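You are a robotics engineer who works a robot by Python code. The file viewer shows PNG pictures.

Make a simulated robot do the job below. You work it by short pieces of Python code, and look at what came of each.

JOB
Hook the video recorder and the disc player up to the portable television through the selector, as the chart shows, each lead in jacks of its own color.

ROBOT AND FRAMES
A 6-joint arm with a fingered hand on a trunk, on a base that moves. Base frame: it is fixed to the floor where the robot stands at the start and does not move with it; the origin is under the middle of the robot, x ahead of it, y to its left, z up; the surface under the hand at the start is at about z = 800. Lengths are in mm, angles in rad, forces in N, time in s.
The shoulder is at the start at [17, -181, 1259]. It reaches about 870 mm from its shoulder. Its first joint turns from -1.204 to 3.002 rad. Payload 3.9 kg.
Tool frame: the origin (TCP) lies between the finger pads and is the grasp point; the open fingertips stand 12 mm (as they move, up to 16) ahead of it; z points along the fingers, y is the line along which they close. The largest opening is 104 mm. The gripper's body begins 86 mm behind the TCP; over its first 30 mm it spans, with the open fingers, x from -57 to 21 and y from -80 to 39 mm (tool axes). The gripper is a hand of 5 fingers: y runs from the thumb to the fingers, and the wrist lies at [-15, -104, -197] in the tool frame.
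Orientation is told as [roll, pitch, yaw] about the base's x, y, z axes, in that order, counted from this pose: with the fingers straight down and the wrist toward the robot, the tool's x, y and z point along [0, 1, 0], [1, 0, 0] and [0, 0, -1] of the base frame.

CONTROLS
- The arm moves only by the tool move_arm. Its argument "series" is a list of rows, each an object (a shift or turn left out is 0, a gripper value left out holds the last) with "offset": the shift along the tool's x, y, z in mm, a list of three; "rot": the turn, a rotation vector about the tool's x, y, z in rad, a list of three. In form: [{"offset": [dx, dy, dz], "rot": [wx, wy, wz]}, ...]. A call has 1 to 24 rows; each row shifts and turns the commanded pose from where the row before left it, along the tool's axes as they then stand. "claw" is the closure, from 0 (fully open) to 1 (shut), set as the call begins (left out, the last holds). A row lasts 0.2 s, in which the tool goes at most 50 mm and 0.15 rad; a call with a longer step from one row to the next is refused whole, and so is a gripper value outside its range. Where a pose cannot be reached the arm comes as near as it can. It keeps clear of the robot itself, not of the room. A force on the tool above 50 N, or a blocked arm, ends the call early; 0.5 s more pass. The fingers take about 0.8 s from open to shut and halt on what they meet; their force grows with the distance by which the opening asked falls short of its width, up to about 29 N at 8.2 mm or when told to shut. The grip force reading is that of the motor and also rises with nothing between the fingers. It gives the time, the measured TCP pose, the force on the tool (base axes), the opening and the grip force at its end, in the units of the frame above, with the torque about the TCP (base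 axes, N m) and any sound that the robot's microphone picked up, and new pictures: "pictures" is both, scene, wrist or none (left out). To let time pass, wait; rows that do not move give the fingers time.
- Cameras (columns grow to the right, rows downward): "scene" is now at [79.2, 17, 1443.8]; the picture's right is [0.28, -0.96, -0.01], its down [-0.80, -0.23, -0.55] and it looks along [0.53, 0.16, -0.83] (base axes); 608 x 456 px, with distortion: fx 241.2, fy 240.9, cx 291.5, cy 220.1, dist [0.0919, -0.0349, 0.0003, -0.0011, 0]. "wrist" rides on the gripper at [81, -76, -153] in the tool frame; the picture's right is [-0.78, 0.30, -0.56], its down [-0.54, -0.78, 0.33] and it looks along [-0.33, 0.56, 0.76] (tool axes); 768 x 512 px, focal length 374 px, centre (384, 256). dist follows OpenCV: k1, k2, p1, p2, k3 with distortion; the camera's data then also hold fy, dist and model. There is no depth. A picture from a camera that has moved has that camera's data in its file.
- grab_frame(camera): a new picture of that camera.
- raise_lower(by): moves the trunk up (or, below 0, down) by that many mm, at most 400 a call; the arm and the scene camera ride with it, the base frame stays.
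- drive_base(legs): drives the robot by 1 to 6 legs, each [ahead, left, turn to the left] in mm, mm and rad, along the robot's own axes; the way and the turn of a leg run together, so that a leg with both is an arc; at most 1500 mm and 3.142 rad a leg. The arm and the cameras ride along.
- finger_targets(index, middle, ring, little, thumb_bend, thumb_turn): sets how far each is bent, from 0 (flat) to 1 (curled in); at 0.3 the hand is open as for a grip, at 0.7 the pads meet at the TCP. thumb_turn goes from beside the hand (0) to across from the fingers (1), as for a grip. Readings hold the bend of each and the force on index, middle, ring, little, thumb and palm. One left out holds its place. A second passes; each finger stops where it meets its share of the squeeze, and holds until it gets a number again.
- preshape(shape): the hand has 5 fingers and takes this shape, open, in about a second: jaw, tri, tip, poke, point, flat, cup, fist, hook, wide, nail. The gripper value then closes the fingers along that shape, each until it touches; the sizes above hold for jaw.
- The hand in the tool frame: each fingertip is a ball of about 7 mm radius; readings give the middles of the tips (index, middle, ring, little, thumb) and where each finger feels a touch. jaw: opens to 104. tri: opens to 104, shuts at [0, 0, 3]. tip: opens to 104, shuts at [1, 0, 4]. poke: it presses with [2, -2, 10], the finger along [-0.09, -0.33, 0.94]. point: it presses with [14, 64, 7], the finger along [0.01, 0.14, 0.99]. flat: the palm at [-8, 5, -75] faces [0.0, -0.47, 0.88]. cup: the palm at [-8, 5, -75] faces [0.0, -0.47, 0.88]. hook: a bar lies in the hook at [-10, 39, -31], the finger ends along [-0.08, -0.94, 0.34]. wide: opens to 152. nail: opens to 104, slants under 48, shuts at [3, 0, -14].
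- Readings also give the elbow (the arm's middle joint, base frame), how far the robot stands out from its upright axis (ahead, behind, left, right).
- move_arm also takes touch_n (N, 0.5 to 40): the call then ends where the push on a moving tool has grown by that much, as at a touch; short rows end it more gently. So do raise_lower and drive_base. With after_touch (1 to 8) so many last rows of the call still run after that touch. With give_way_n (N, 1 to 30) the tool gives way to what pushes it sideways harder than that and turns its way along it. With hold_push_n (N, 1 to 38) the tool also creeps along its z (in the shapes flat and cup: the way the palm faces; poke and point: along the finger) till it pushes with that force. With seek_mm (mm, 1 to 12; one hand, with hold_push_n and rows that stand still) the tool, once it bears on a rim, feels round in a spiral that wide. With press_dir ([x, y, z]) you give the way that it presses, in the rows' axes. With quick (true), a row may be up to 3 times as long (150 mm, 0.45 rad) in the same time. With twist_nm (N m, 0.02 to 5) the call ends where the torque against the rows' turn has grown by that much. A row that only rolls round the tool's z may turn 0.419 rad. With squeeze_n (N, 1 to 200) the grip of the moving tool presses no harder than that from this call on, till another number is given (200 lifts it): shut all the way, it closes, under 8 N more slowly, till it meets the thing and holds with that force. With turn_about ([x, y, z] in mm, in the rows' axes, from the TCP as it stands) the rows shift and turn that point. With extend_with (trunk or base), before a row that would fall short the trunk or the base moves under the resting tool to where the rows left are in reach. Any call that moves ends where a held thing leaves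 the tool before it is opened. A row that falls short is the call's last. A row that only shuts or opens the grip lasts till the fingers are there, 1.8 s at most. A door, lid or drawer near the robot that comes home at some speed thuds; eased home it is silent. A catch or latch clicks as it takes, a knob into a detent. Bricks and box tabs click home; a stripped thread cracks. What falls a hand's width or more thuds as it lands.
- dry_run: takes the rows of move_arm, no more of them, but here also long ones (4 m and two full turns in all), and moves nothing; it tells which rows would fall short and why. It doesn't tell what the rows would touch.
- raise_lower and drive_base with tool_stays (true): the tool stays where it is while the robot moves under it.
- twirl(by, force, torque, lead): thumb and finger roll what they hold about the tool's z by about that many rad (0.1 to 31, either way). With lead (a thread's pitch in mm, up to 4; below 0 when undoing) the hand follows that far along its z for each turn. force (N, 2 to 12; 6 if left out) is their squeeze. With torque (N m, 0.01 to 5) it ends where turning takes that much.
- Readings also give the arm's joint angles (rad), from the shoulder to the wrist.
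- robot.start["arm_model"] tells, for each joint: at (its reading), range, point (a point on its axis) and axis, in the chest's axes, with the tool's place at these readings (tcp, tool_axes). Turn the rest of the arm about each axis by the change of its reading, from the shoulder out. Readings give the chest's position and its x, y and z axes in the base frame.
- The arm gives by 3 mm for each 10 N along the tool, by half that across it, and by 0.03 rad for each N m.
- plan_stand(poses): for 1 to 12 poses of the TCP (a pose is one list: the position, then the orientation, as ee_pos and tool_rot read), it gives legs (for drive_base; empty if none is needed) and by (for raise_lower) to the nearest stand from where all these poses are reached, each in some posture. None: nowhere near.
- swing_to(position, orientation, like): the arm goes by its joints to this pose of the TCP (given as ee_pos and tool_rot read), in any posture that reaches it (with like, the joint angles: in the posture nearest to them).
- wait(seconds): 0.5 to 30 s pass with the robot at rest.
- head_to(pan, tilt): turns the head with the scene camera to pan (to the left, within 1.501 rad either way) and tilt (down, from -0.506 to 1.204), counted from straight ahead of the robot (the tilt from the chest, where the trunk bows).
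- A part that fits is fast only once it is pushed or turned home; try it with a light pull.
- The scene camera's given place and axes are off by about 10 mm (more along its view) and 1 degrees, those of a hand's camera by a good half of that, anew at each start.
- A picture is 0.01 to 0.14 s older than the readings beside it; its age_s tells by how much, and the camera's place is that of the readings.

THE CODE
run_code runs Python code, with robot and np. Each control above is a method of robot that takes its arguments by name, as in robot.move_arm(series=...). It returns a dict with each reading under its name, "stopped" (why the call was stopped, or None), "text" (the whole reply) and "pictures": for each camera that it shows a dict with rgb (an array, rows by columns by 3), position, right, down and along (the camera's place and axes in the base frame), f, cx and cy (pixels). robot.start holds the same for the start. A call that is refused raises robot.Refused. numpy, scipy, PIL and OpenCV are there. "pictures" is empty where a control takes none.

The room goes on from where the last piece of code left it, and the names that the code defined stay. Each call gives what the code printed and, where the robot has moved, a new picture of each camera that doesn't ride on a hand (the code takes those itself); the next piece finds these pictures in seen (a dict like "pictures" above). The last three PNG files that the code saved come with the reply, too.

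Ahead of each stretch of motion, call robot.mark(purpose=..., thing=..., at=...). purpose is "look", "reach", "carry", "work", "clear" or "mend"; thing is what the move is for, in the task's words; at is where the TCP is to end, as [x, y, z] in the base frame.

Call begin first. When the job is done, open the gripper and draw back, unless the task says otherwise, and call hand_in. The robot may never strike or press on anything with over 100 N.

Request:
begin()

```text
The code runs in /workdir/runs/start0.
t: 0.0
ee_pos: [438.6, -423.2, 1166.2]
tool_rot: [0.002, 0.0, -0.001]
force: [-0.6, -0.2, 0.8]
moment: [0.01, 0.03, 0.01]
finger_gap: 103.9
finger_force: 0.1
shape: jaw
bend: [0.3, 0.3, 0.3, 0.3, 0.3, 0.97]
finger forces: [0.0, 0.1, 0.0, 0.0, 0.0, 0.1]
fingertips: [[6.1, 58.4, 2.8], [-11.0, 58.6, 3.4], [-28.1, 58.6, 0.8], [-43.4, 57.7, -19.7], [0.4, -58.8, 2.4]]
joint angles: [0.368, 1.494, 0.0, 2.115, 1.346, -1.354, 0.557]
elbow: [54.6, -512.1, 1244.7]
trunk travel left (down, up): [-362.0, 95.0]
robot x, y, heading: [-3.2, -0.5, -0.004]
stands out: [515.0, 284.0, 284.0, 585.0]
chest position: [-22.8, -5.6, 1258.9]
chest axes: [[0.9997, 0.0001, -0.0255], [0.0, 1.0, 0.004], [0.0255, -0.004, 0.9997]]
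head pan, tilt: [0.286, 0.962]
at 0 s; pictures: scene
```

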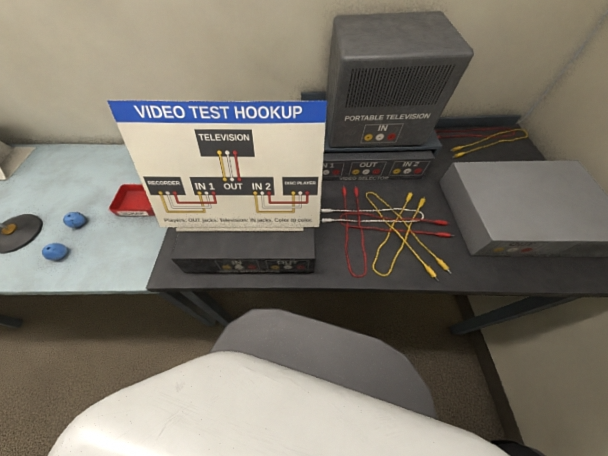

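```python
import numpy as np, cv2, os
from PIL import Image
print(robot.start.keys())
for k,v in robot.start.items():
    if k not in ('pictures','text'): print(k, v)
s=robot.grab_frame(camera='scene'); w=robot.grab_frame(camera='wrist')
print(s.keys())
sp=s['pictures']['scene'] ; wp=w['pictures']['wrist']
print({k:v for k,v in sp.items() if k!='rgb'})
print({k:v for k,v in wp.items() if k!='rgb'})
Image.fromarray(sp['rgb']).crop((90,0,608,300)).resize((518*3,900),Image.LANCZOS).save('s0.png')
Image.fromarray(wp['rgb']).resize((1536,1024),Image.LANCZOS).save('w0.png')
```

```text
dict_keys(['stopped', 'text', 't', 'ee_pos', 'tool_rot', 'force', 'moment', 'finger_gap', 'finger_force', 'shape', 'bend', 'finger forces', 'fingertips', 'joint angles', 'elbow', 'trunk travel left (down, up)', 'robot x, y, heading', 'stands out', 'chest position', 'chest axes', 'head pan, tilt', 'pictures', 'arm_model'])
stopped None
t 0.0
ee_pos [438.6, -423.2, 1166.2]
tool_rot [0.002, 0.0, -0.001]
force [-0.6, -0.2, 0.8]
moment [0.01, 0.03, 0.01]
finger_gap 103.9
finger_force 0.1
shape jaw
bend [0.3, 0.3, 0.3, 0.3, 0.3, 0.97]
finger forces [0.0, 0.1, 0.0, 0.0, 0.0, 0.1]
fingertips [[6.1, 58.4, 2.8], [-11.0, 58.6, 3.4], [-28.1, 58.6, 0.8], [-43.4, 57.7, -19.7], [0.4, -58.8, 2.4]]
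joint angles [0.368, 1.494, 0.0, 2.115, 1.346, -1.354, 0.557]
elbow [54.6, -512.1, 1244.7]
trunk travel left (down, up) [-362.0, 95.0]
robot x, y, heading [-3.2, -0.5, -0.004]
stands out [515.0, 284.0, 284.0, 585.0]
chest position [-22.8, -5.6, 1258.9]
chest axes [[0.9997, 0.0001, -0.0255], [0.0, 1.0, 0.004], [0.0255, -0.004, 0.9997]]
head pan, tilt [0.286, 0.962]
arm_model {'at': [0.36914, 1.49453, 0.0, 2.11586, 1.34565, -1.35385, 0.55641], 'range': [[-1.15192, 2.96706], [-0.40143, 2.56563], [0.0, 0.0], [0.03491, 2.51327], [-2.86234, 2.86234], [-2.00713, 2.00713], [-3.00197, 3.00197]], 'point': [[39.5, -106.6, 1.5], [39.5, -176.3, 1.8], [42.3, -275.3, -4.9], [76.5, -506.3, -9.6], [167.6, -481.5, 27.6], [354.5, -427.0, 119.0], [388.7, -427.3, 75.9]], 'axis': [[-0.0001, -1.0, 0.004], [-0.9325, -0.0013, -0.3611], [0.0, 0.0, 0.0], [-0.3601, -0.0724, 0.9301], [0.7832, 0.5183, 0.3435], [0.4138, -0.8468, 0.3343], [0.6219, -0.0053, -0.7831]], 'slides': [False, False, False, False, False, False, False], 'tcp': [463.9, -413.3, -75.6], 'tool_axes': [[-0.0002, 1.0, -0.0069], [0.9997, 0.0004, 0.0253], [0.0253, -0.0069, -0.9997]]}
dict_keys(['stopped', 'text', 'taken', 'pictures'])
{'position': array([  79.2,   17. , 1443.8]), 'right': array([ 0.2817, -0.9594, -0.011 ]), 'down': array([-0.8012, -0.2289, -0.5529]), 'along': array([ 0.528 ,  0.1646, -0.8332]), 'f': 241.2, 'cx': 291.5, 'cy': 220.1, 'fy': 240.9, 'dist': array([ 0.0919, -0.0349,  0.0003, -0.0011,  0.    ]), 'model': 'radial', 'age_s': 0.047}
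{'position': array([ 364.3, -342.1, 1318.6]), 'right': array([ 0.2972, -0.7767,  0.5552]), 'down': array([-0.777 , -0.5348, -0.3322]), 'along': array([ 0.5549, -0.3326, -0.7625]), 'f': 374.3, 'cx': 384.0, 'cy': 256.0, 'age_s': 0.028}
at 0 s; pictures: s0.png, w0.png
```

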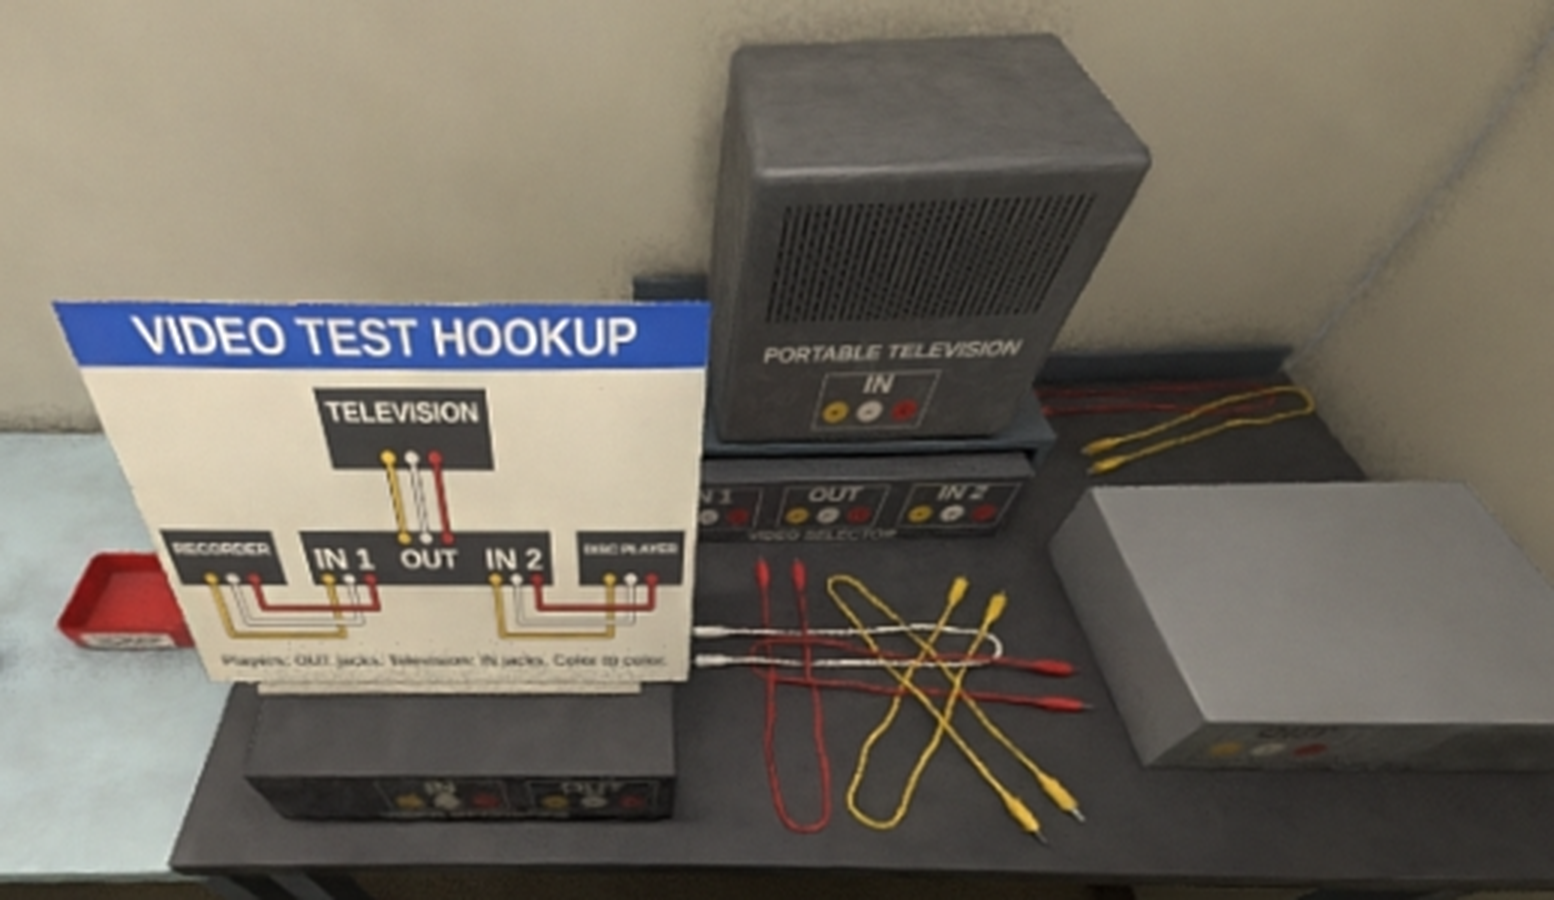

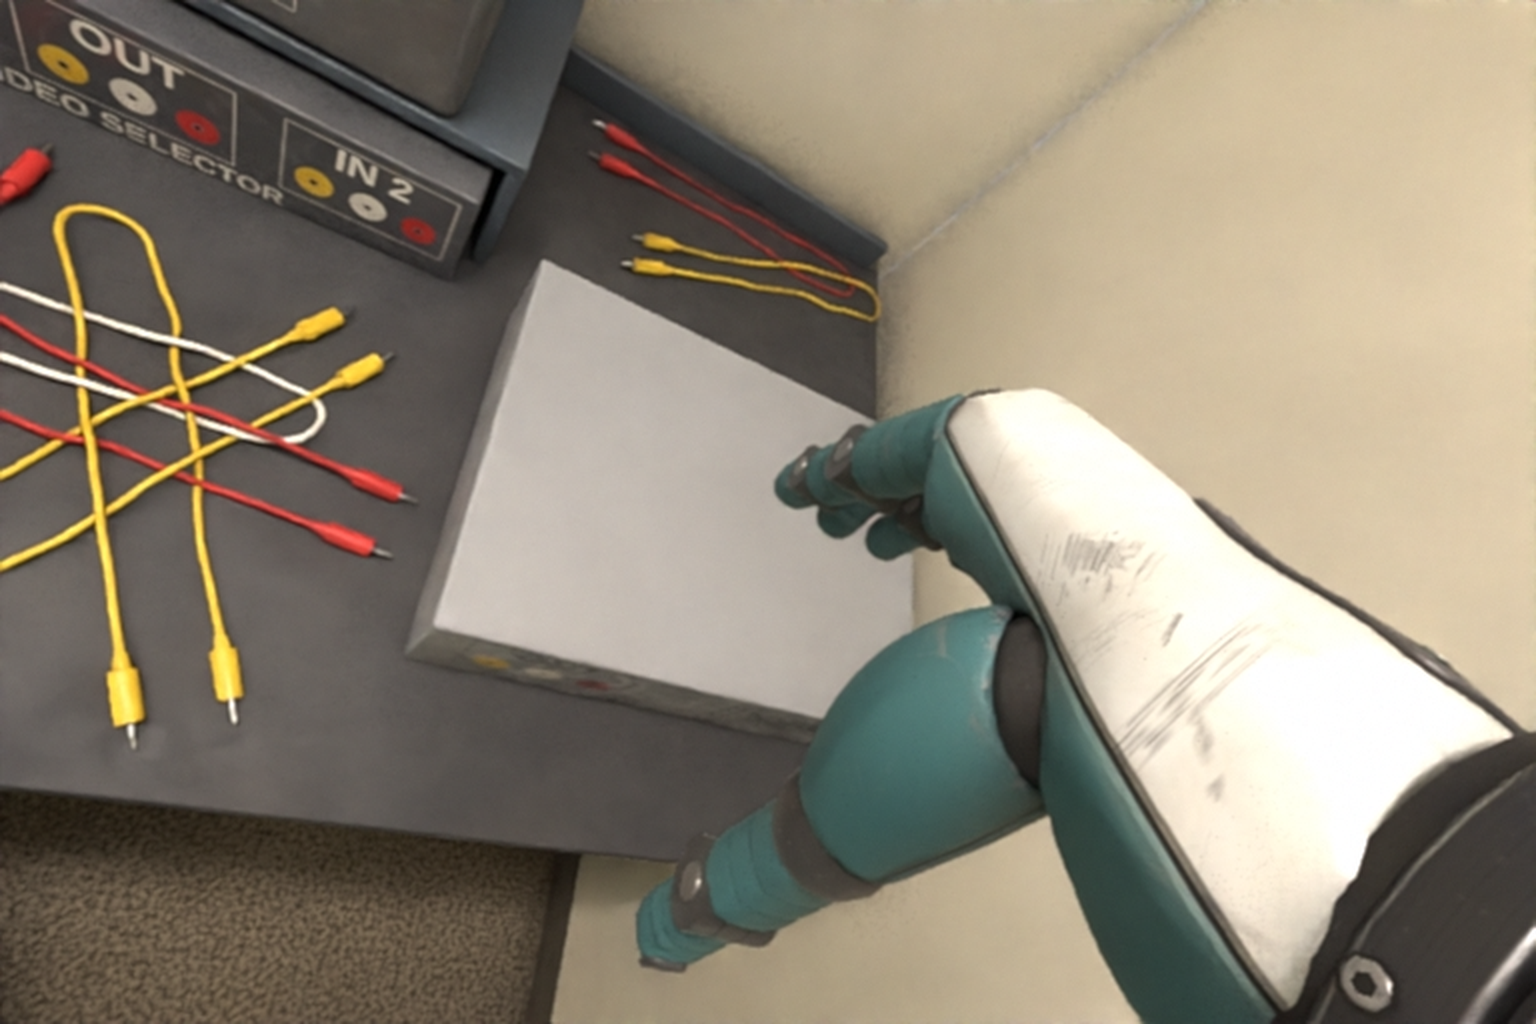

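```python
from scipy.spatial.transform import Rotation as Rot
import pickle
np.set_printoptions(precision=1,suppress=True,linewidth=150)
def ray(p,u,v):
    if 'dist' in p:
        K=np.array([[p['f'],0,p['cx']],[0,p.get('fy',p['f']),p['cy']],[0,0,1.]])
        x,y=cv2.undistortPoints(np.array([[[u,v]]],float),K,np.array(p['dist'],float))[0,0]
    else:
        x,y=(u-p['cx'])/p['f'],(v-p['cy'])/p['f']
    d=np.array(p['right'])*x+np.array(p['down'])*y+np.array(p['along'])
    return np.array(p['position'],float),d/np.linalg.norm(d)
def onz(p,u,v,z):
    o,d=ray(p,u,v); return o+d*(z-o[2])/d[2]
def proj(p,P):
    P=np.atleast_2d(np.array(P,float))-p['position']
    c=np.stack([P@p['right'],P@p['down'],P@p['along']],1)
    x=c[:,0]/c[:,2];y=c[:,1]/c[:,2]
    if 'dist' in p:
        k1,k2,p1,p2,k3=p['dist']; r2=x*x+y*y; f=1+k1*r2+k2*r2*r2+k3*r2**3
        x,y=x*f+2*p1*x*y+p2*(r2+2*x*x), y*f+p1*(r2+2*y*y)+2*p2*x*y
    return np.stack([x*p['f']+p['cx'],y*p.get('fy',p['f'])+p['cy']],1)
def tri(*obs):
    A=np.zeros((3,3));b=np.zeros(3);rs=[]
    for p,u,v in obs:
        o,d=ray(p,u,v);M=np.eye(3)-np.outer(d,d);A+=M;b+=M@o;rs.append((o,M))
    X=np.linalg.solve(A,b)
    return X,[round(float(np.linalg.norm(M@(X-o))),1) for o,M in rs]
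def topview(p,z,x0,x1,y0,y1,s=1.5,name='top.png',grid=50):
    # picture: up = +x, left = +y
    H=int((x1-x0)*s);W=int((y1-y0)*s)
    r,c=np.mgrid[0:H,0:W]
    P=np.stack([x1-r/s,y1-c/s,np.full(r.shape,z,float)],-1).reshape(-1,3)
    uv=proj(p,P).reshape(H,W,2).astype(np.float32)
    im=cv2.remap(p['rgb'],uv[...,0],uv[...,1],cv2.INTER_CUBIC)
    im=np.ascontiguousarray(im)
    if grid:
        for x in range(int(np.ceil(x0/grid))*grid,int(x1)+1,grid):
            for y in range(int(np.ceil(y0/grid))*grid,int(y1)+1,grid):
                cv2.drawMarker(im,(int((y1-y)*s),int((x1-x)*s)),(0,255,255),cv2.MARKER_CROSS,6,1)
            cv2.putText(im,str(x),(2,int((x1-x)*s)),0,0.45,(0,255,255),1)
        for y in range(int(np.ceil(y0/grid))*grid,int(y1)+1,grid):
            cv2.putText(im,str(y),(int((y1-y)*s)-12,12),0,0.4,(0,255,255),1)
    if name: Image.fromarray(im).save(name)
    return im
def crop(p,u0,v0,u1,v1,k,name,gam=1.0,step=None):
    a=p['rgb'] if isinstance(p,dict) else p
    im=Image.fromarray(a).crop((u0,v0,u1,v1)).resize((int((u1-u0)*k),int((v1-v0)*k)),Image.BICUBIC)
    im=np.array(im)
    if gam!=1: im=(255*(im/255.)**gam).astype(np.uint8)
    im=np.ascontiguousarray(im)
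    if step:
        for u in range(int(np.ceil(u0/step))*step,u1,step):
            x=int((u-u0+.5)*k); cv2.line(im,(x,0),(x,8),(0,255,255),1); cv2.putText(im,str(u),(x-10,20),0,0.4,(0,255,255),1)
        for v in range(int(np.ceil(v0/step))*step,v1,step):
            y=int((v-v0+.5)*k); cv2.line(im,(0,y),(8,y),(0,255,255),1); cv2.putText(im,str(v),(10,y+4),0,0.4,(0,255,255),1)
    if name: Image.fromarray(im).save(name)
    return im
S0=sp;W0=wp
def s3(x,y): return (S0,90+(x+.5)/3-.5,(y+.5)/3-.5)
def w2(x,y): return (W0,(x+.5)/2-.5,(y+.5)/2-.5)
for n,a,b in [('outY',(797,515),(63,65)),('outW',(828,515),(133,97)),('outR',(859,515),(198,128)),('in2Y',(920,513),(313,182)),('in2W',(951,513),(367,207)),('in2R',(984,512),(418,232)),
 ('ytip1',(1045,841),(134,748)),('ytip2',(1083,820),(235,723)),('disc FLT',(1208,722),(434,626)),('disc BLT',(1090,487),(543,260)),('disc FLB',(1146,765),(406,652)),('discY',(1226,749),(488,662)),('discR',(1310,749),(594,684)),('rplug',(1067,703),(347,540)),('yback',(1100,465),(650,267))]:
    print(n,*tri(s3(*a),w2(*b)))
topview(S0,800,250,1000,-750,750,1.0,'top.png')
```

```text
outY [698.3 -20.  842.9] [9.5, 9.5]
outW [707.  -52.9 843.4] [9.2, 9.2]
outR [715.3 -85.7 843.7] [9.3, 9.3]
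in2Y [ 732.1 -149.   845.3] [10.3, 10.3]
in2W [ 741.6 -181.2  844.6] [10.3, 10.3]
in2R [ 748.9 -214.4  846.4] [11.0, 11.0]
ytip1 [ 392.2 -278.7  823.1] [7.9, 7.9]
ytip2 [ 420.  -309.1  824.8] [8.3, 8.3]
disc FLT [ 489.5 -363.2  906. ] [8.2, 8.2]
disc BLT [ 755.4 -294.8  894.7] [11.3, 11.3]
disc FLB [ 490.5 -362.9  825.5] [7.5, 7.5]
discY [ 497.  -401.9  865.8] [8.3, 8.3]
discR [ 514.1 -464.2  868.5] [8.6, 8.6]
rplug [ 533.3 -298.7  830.7] [9.0, 9.0]
yback [ 916.2 -361.8  799. ] [13.0, 13.0]
at 0 s; pictures: top.png
```

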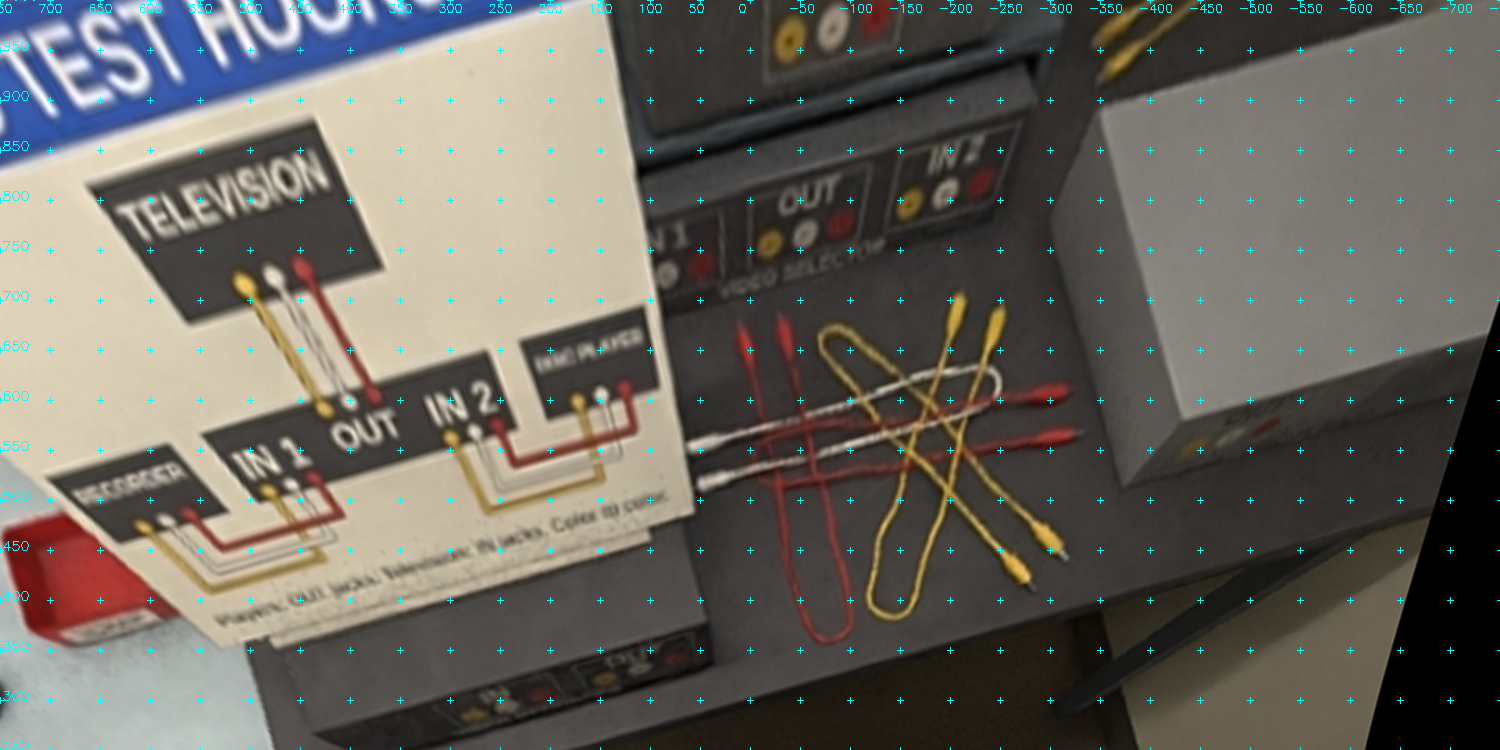

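```python
import time
AM=robot.start['arm_model']
Q0=np.array(AM['at']);PT=np.array(AM['point']);AX=np.array(AM['axis']);RNG=np.array(AM['range'])
TCP0=np.array(AM['tcp']);RT0=np.array(AM['tool_axes']).T
u_,s_,vt_=np.linalg.svd(RT0);RT0=u_@vt_
def rotv(v): 
    v=np.asarray(v,float);a=np.linalg.norm(v)
    if a<1e-12: return np.eye(3)
    k=v/a;K=np.array([[0,-k[2],k[1]],[k[2],0,-k[0]],[-k[1],k[0],0]])
    return np.eye(3)+np.sin(a)*K+(1-np.cos(a))*K@K
def fk(q,full=False):
    R=np.eye(3);t=np.zeros(3);pts=[];axs=[]
    for i in range(7):
        pts.append(R@PT[i]+t);axs.append(R@AX[i])
        if i==2: continue
        Ri=rotv(AX[i]/np.linalg.norm(AX[i])*(q[i]-Q0[i]))
        t=t+R@(PT[i]-Ri@PT[i]);R=R@Ri
    if full: return R@TCP0+t,R@RT0,np.array(pts),np.array(axs)
    return R@TCP0+t,R@RT0
RB=np.array([[0,1,0],[1,0,0],[0,0,-1.]]).T
def rpy2R(r): return Rot.from_euler('xyz',r).as_matrix()@RB
def R2rpy(R): return Rot.from_matrix(R@RB.T).as_euler('xyz')
def ik(p,R,q0,it=60):
    q=np.array(q0,float);idx=[0,1,3,4,5,6]
    for _ in range(it):
        pp,RR,pts,axs=fk(q,True)
        e=np.r_[p-pp,200*Rot.from_matrix(R@RR.T).as_rotvec()]
        if np.linalg.norm(e)<0.05: break
        J=np.array([np.r_[np.cross(axs[i],pp-pts[i]),200*axs[i]] for i in idx]).T
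        dq=J.T@np.linalg.solve(J@J.T+25*np.eye(6),e)
        m=np.abs(dq).max()
        if m>0.4: dq*=0.4/m
        q[idx]+=dq;q=np.clip(q,RNG[:,0],RNG[:,1])
    return q,np.linalg.norm(e)
print(fk(np.zeros(7),True))
crop(W0,0,0,384,256,4,'a.png')
crop(S0,160,215,330,290,8,'b.png',gam=0.6)
crop(S0,290,90,608,290,5,'c.png',gam=0.7)
```

```text
(array([   4.6, -226.4, -852.3]), array([[ 0. ,  0.8, -0.6],
       [ 1. , -0. , -0. ],
       [-0. , -0.6, -0.8]]), array([[  39.5, -106.6,    1.5],
       [  39.5, -176.3,    1.8],
       [  39.6, -176.6,  -97.5],
       [  69.6, -177.6, -329.1],
       [  39.7, -178. , -426.1],
       [  39.8, -240.5, -631.9],
       [  39.8, -240.8, -686.9]]), array([[-0., -1.,  0.],
       [-1.,  0., -0.],
       [ 0.,  0.,  0.],
       [-0., -1.,  0.],
       [ 0., -0., -1.],
       [-0., -1.,  0.],
       [ 0., -0., -1.]]))
at 0 s; pictures: a.png, b.png, c.png
```

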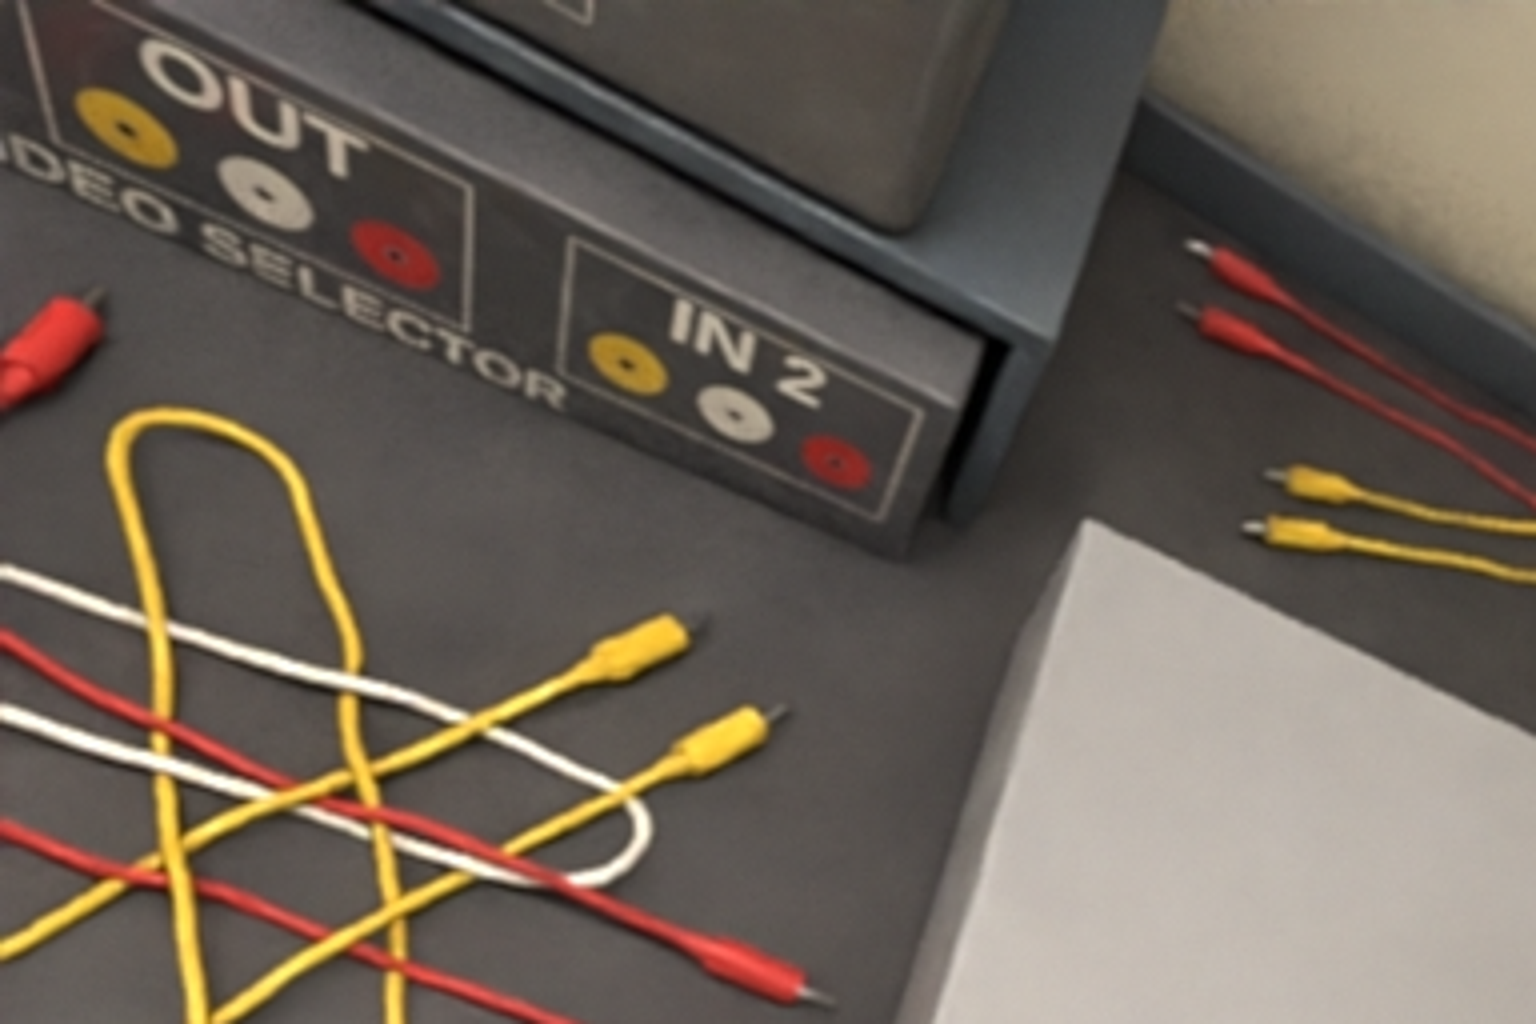

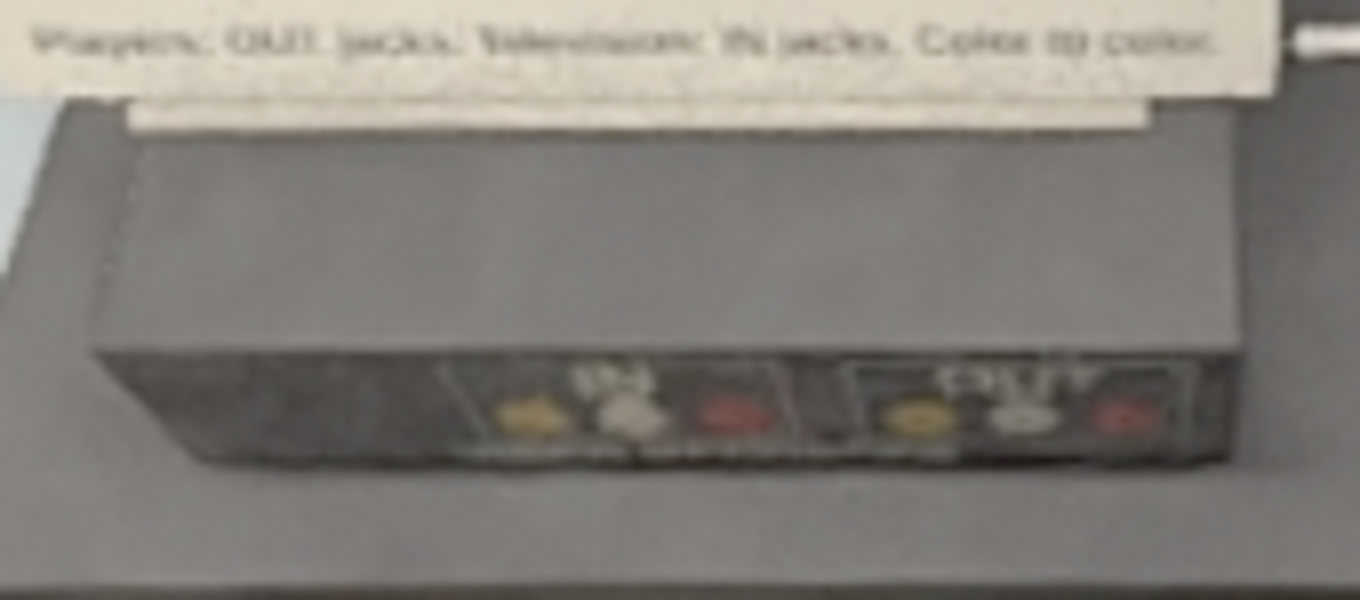

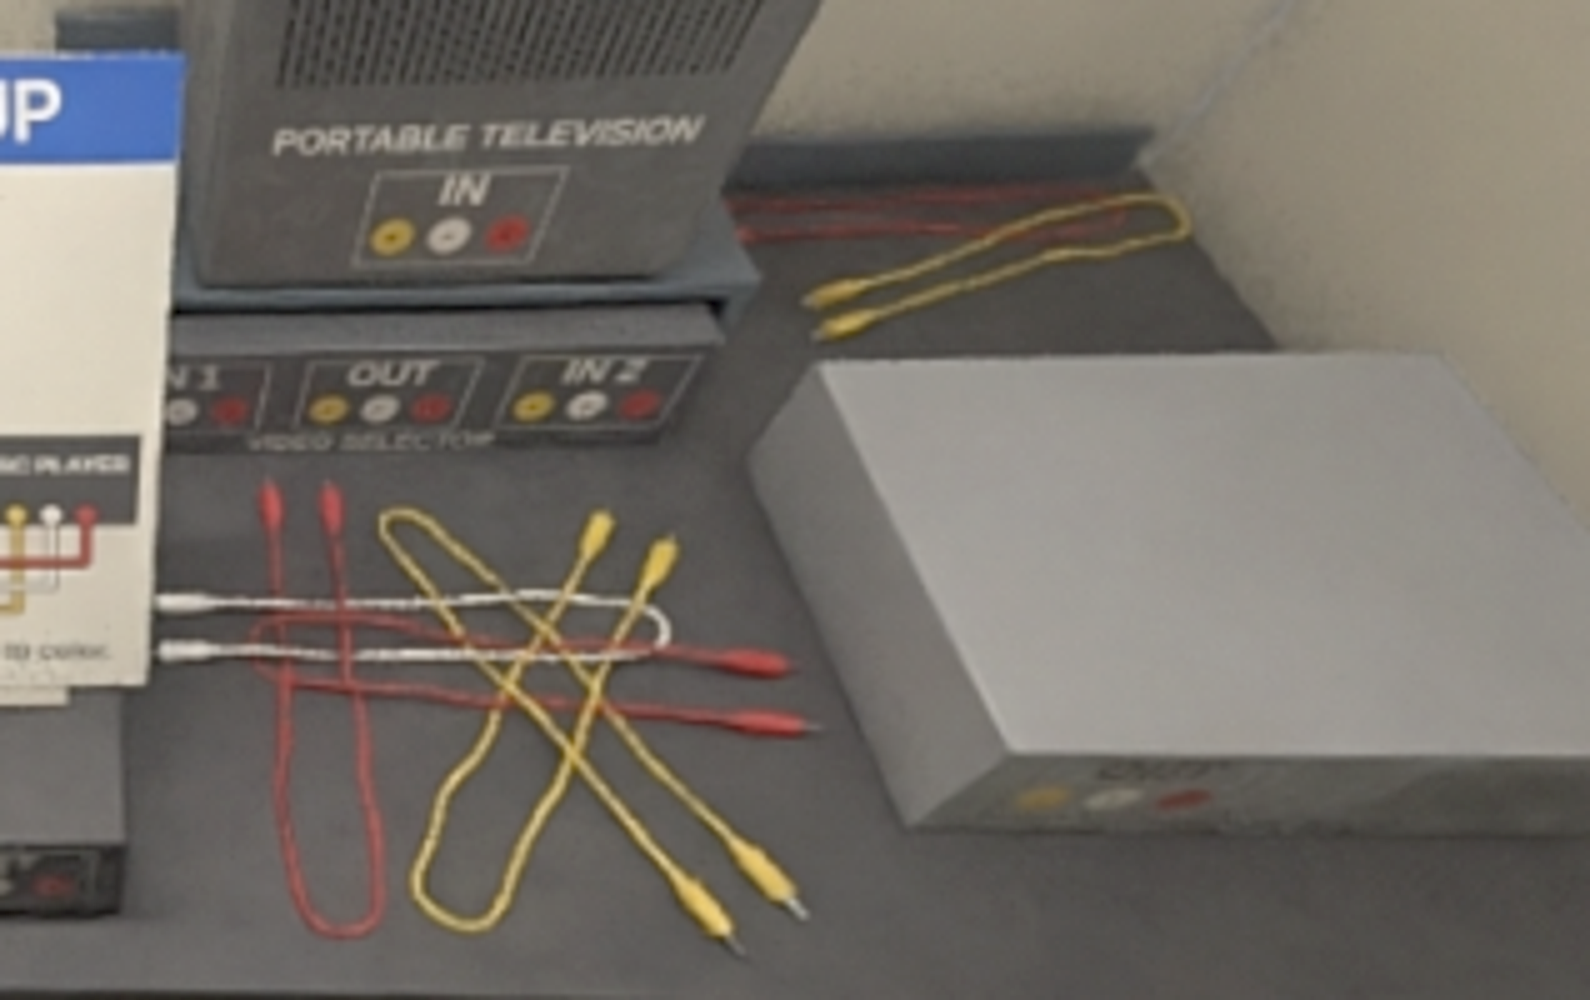

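```python
robot.mark(purpose='look',thing='disc player and the wall beside it',at=[438.6,-423.2,1166.2])
r=robot.head_to(pan=-0.45,tilt=0.8)
S1=r['pictures']['scene'];R1=r
print({k:v for k,v in S1.items() if k!='rgb'}); print(r['text'])
crop(S1,0,0,608,456,2.5,'a.png',gam=0.8,step=50)
```

```text
{'position': array([  84.2,  -45.6, 1457.3]), 'right': array([-0.4, -0.9,  0. ]), 'down': array([-0.7,  0.3, -0.7]), 'along': array([ 0.6, -0.3, -0.7]), 'f': 241.2, 'cx': 291.5, 'cy': 220.1, 'fy': 240.9, 'dist': array([ 0.1, -0. ,  0. , -0. ,  0. ]), 'model': 'radial', 'age_s': 0.033}
t: 1.5
ee_pos: [438.6, -423.2, 1166.2]
tool_rot: [0.002, 0.001, -0.001]
force: [0.0, 0.1, -0.7]
moment: [0.01, 0.01, -0.04]
finger_gap: 103.9
finger_force: 0.0
shape: jaw
bend: [0.3, 0.3, 0.3, 0.3, 0.3, 0.97]
finger forces: [0.1, 0.0, 0.0, 0.0, 0.1, 0.0]
fingertips: [[6.1, 58.4, 2.8], [-11.0, 58.6, 3.4], [-28.1, 58.6, 0.8], [-43.4, 57.7, -19.7], [0.4, -58.8, 2.4]]
joint angles: [0.367, 1.497, 0.0, 2.115, 1.347, -1.351, 0.557]
elbow: [52.5, -512.7, 1244.3]
trunk travel left (down, up): [-362.0, 95.0]
robot x, y, heading: [-3.2, -0.5, -0.004]
stands out: [515.0, 284.0, 284.0, 585.0]
chest position: [-22.8, -5.6, 1258.9]
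chest axes: [[0.9997, 0.0001, -0.0255], [0.0, 1.0, 0.004], [0.0255, -0.004, 0.9997]]
head pan, tilt: [-0.452, 0.799]
at 1 s; pictures: scene, a.png
```

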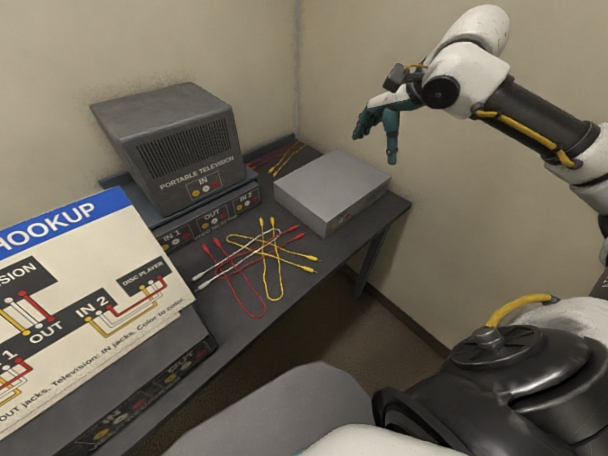

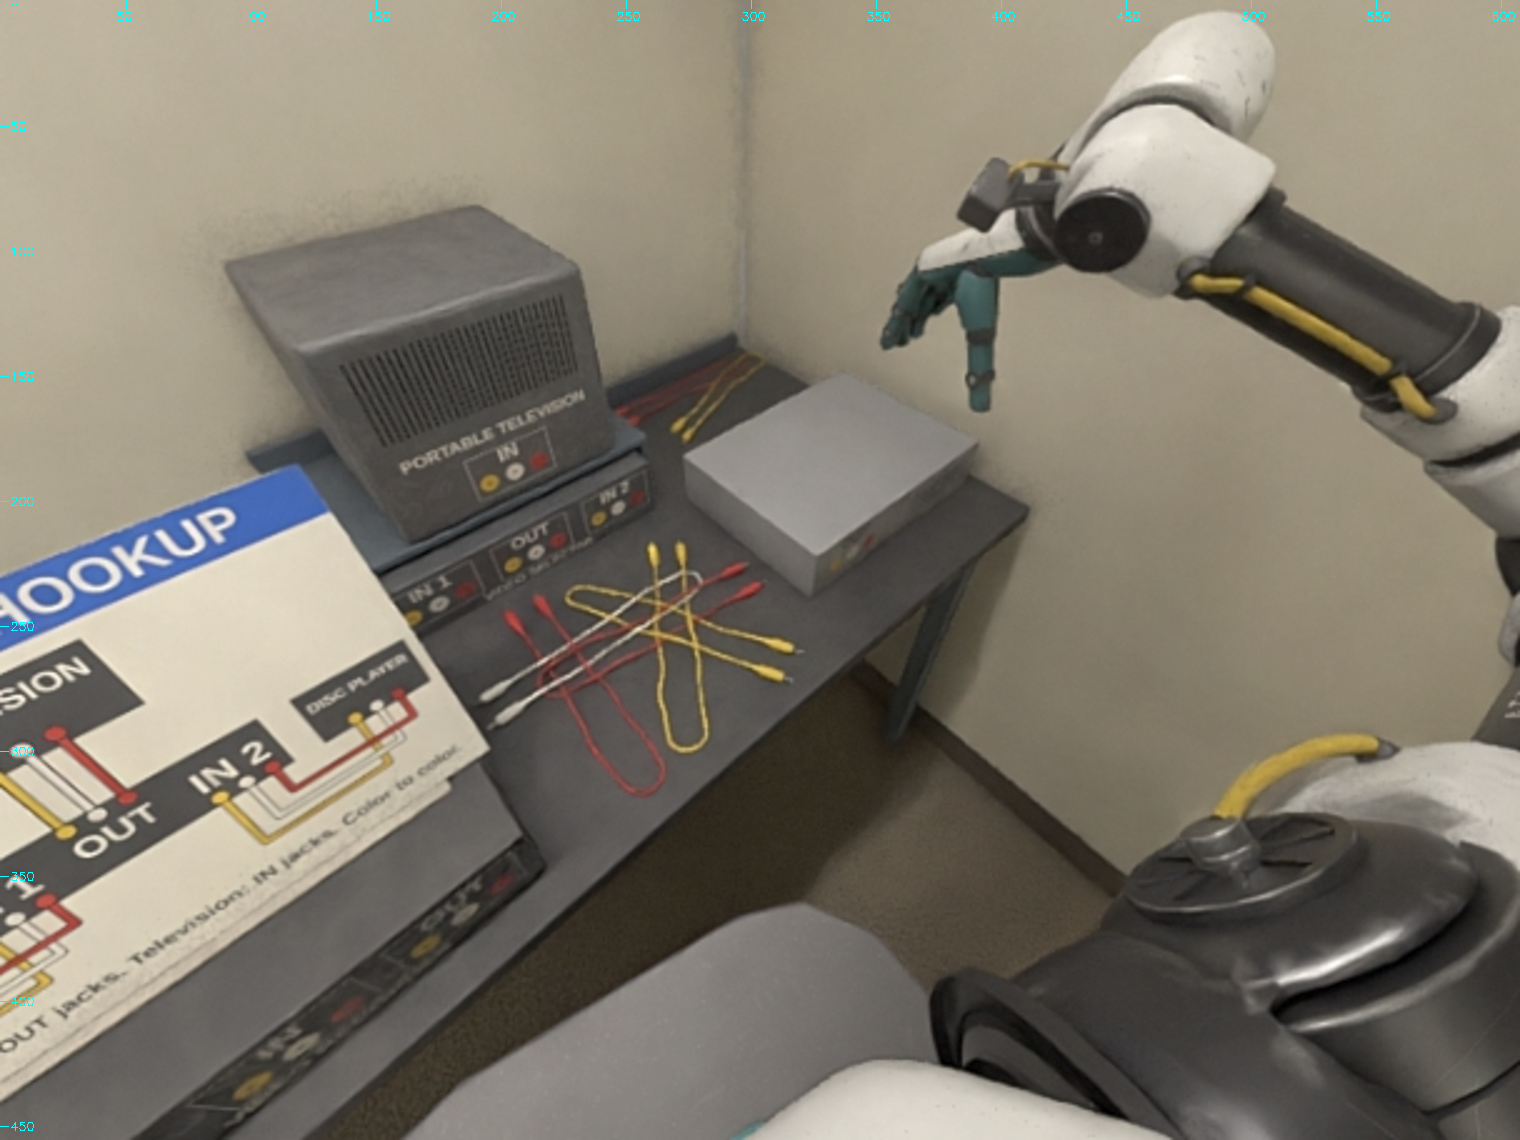

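```python
np.set_printoptions(precision=3,suppress=True,linewidth=150)
def pose(r): return np.array(r['ee_pos'],float),rpy2R(r['tool_rot'])
def overlay(p,pts,rad,box,k,name,gam=1.0,col=(255,0,255),step=20):
    im=crop(p,*box,k,None,gam,step)
    for P in np.atleast_2d(pts):
        u,v=proj(p,P)[0]; dist=(P-p['position'])@p['along']
        c=(int((u-box[0]+.5)*k),int((v-box[1]+.5)*k))
        if abs(c[0])>1e5 or abs(c[1])>1e5: continue
        if rad: cv2.circle(im,c,int(rad*p['f']/dist*k),col,1)
        cv2.drawMarker(im,c,col,cv2.MARKER_CROSS,8,1)
    if name: Image.fromarray(im).save(name)
    return im
p0,Rr0=pose(robot.start)
tips=p0+np.array(robot.start['fingertips'])@Rr0.T
overlay(W0,tips,7,(280,190,520,500),4,'a.png')
overlay(S1,np.vstack([tips,W0['position'],p0+Rr0@[-15,-104,-197]]),7,(330,0,540,180),6,'b.png')
```

```text
at 1 s; pictures: a.png, b.png
```

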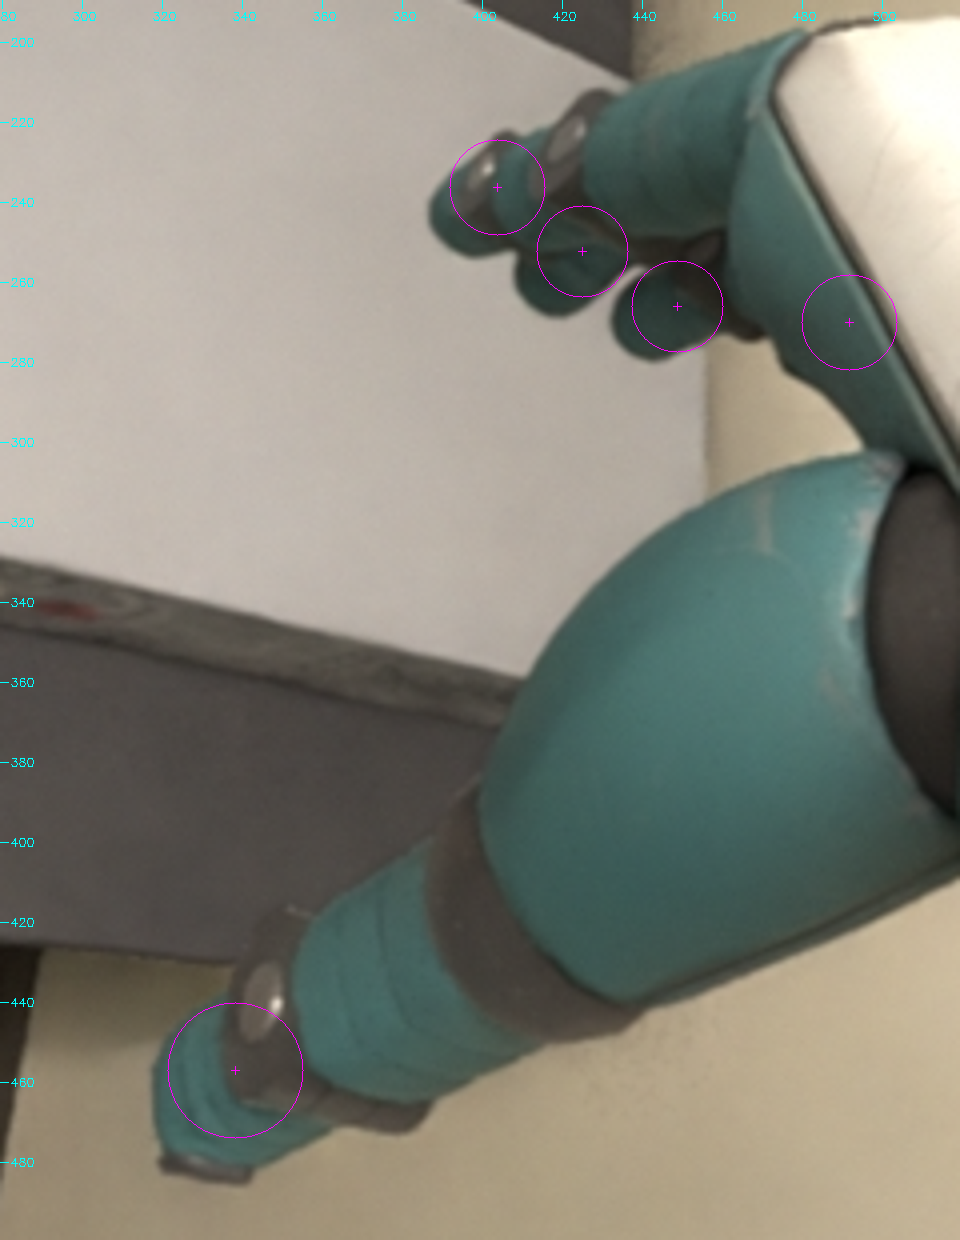

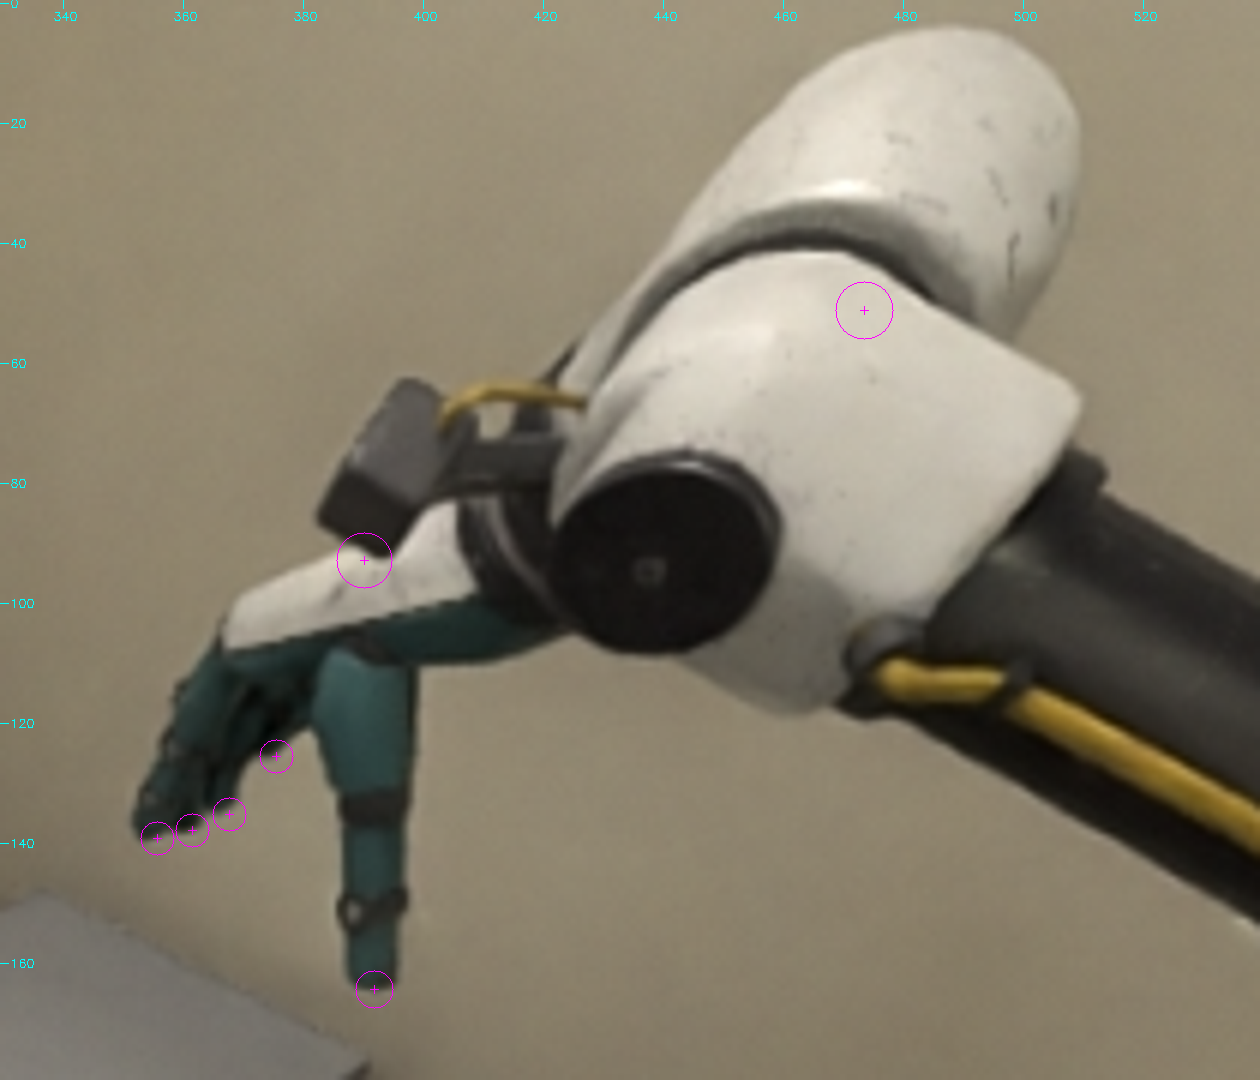

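```python
crop(S1,150,130,330,300,8,'a.png',gam=0.75,step=10)
crop(S1,260,125,420,290,8,'b.png',gam=0.75,step=10)
crop(S0,305,110,485,290,8,'c.png',gam=0.75,step=10)
```

```text
at 1 s; pictures: a.png, b.png, c.png
```

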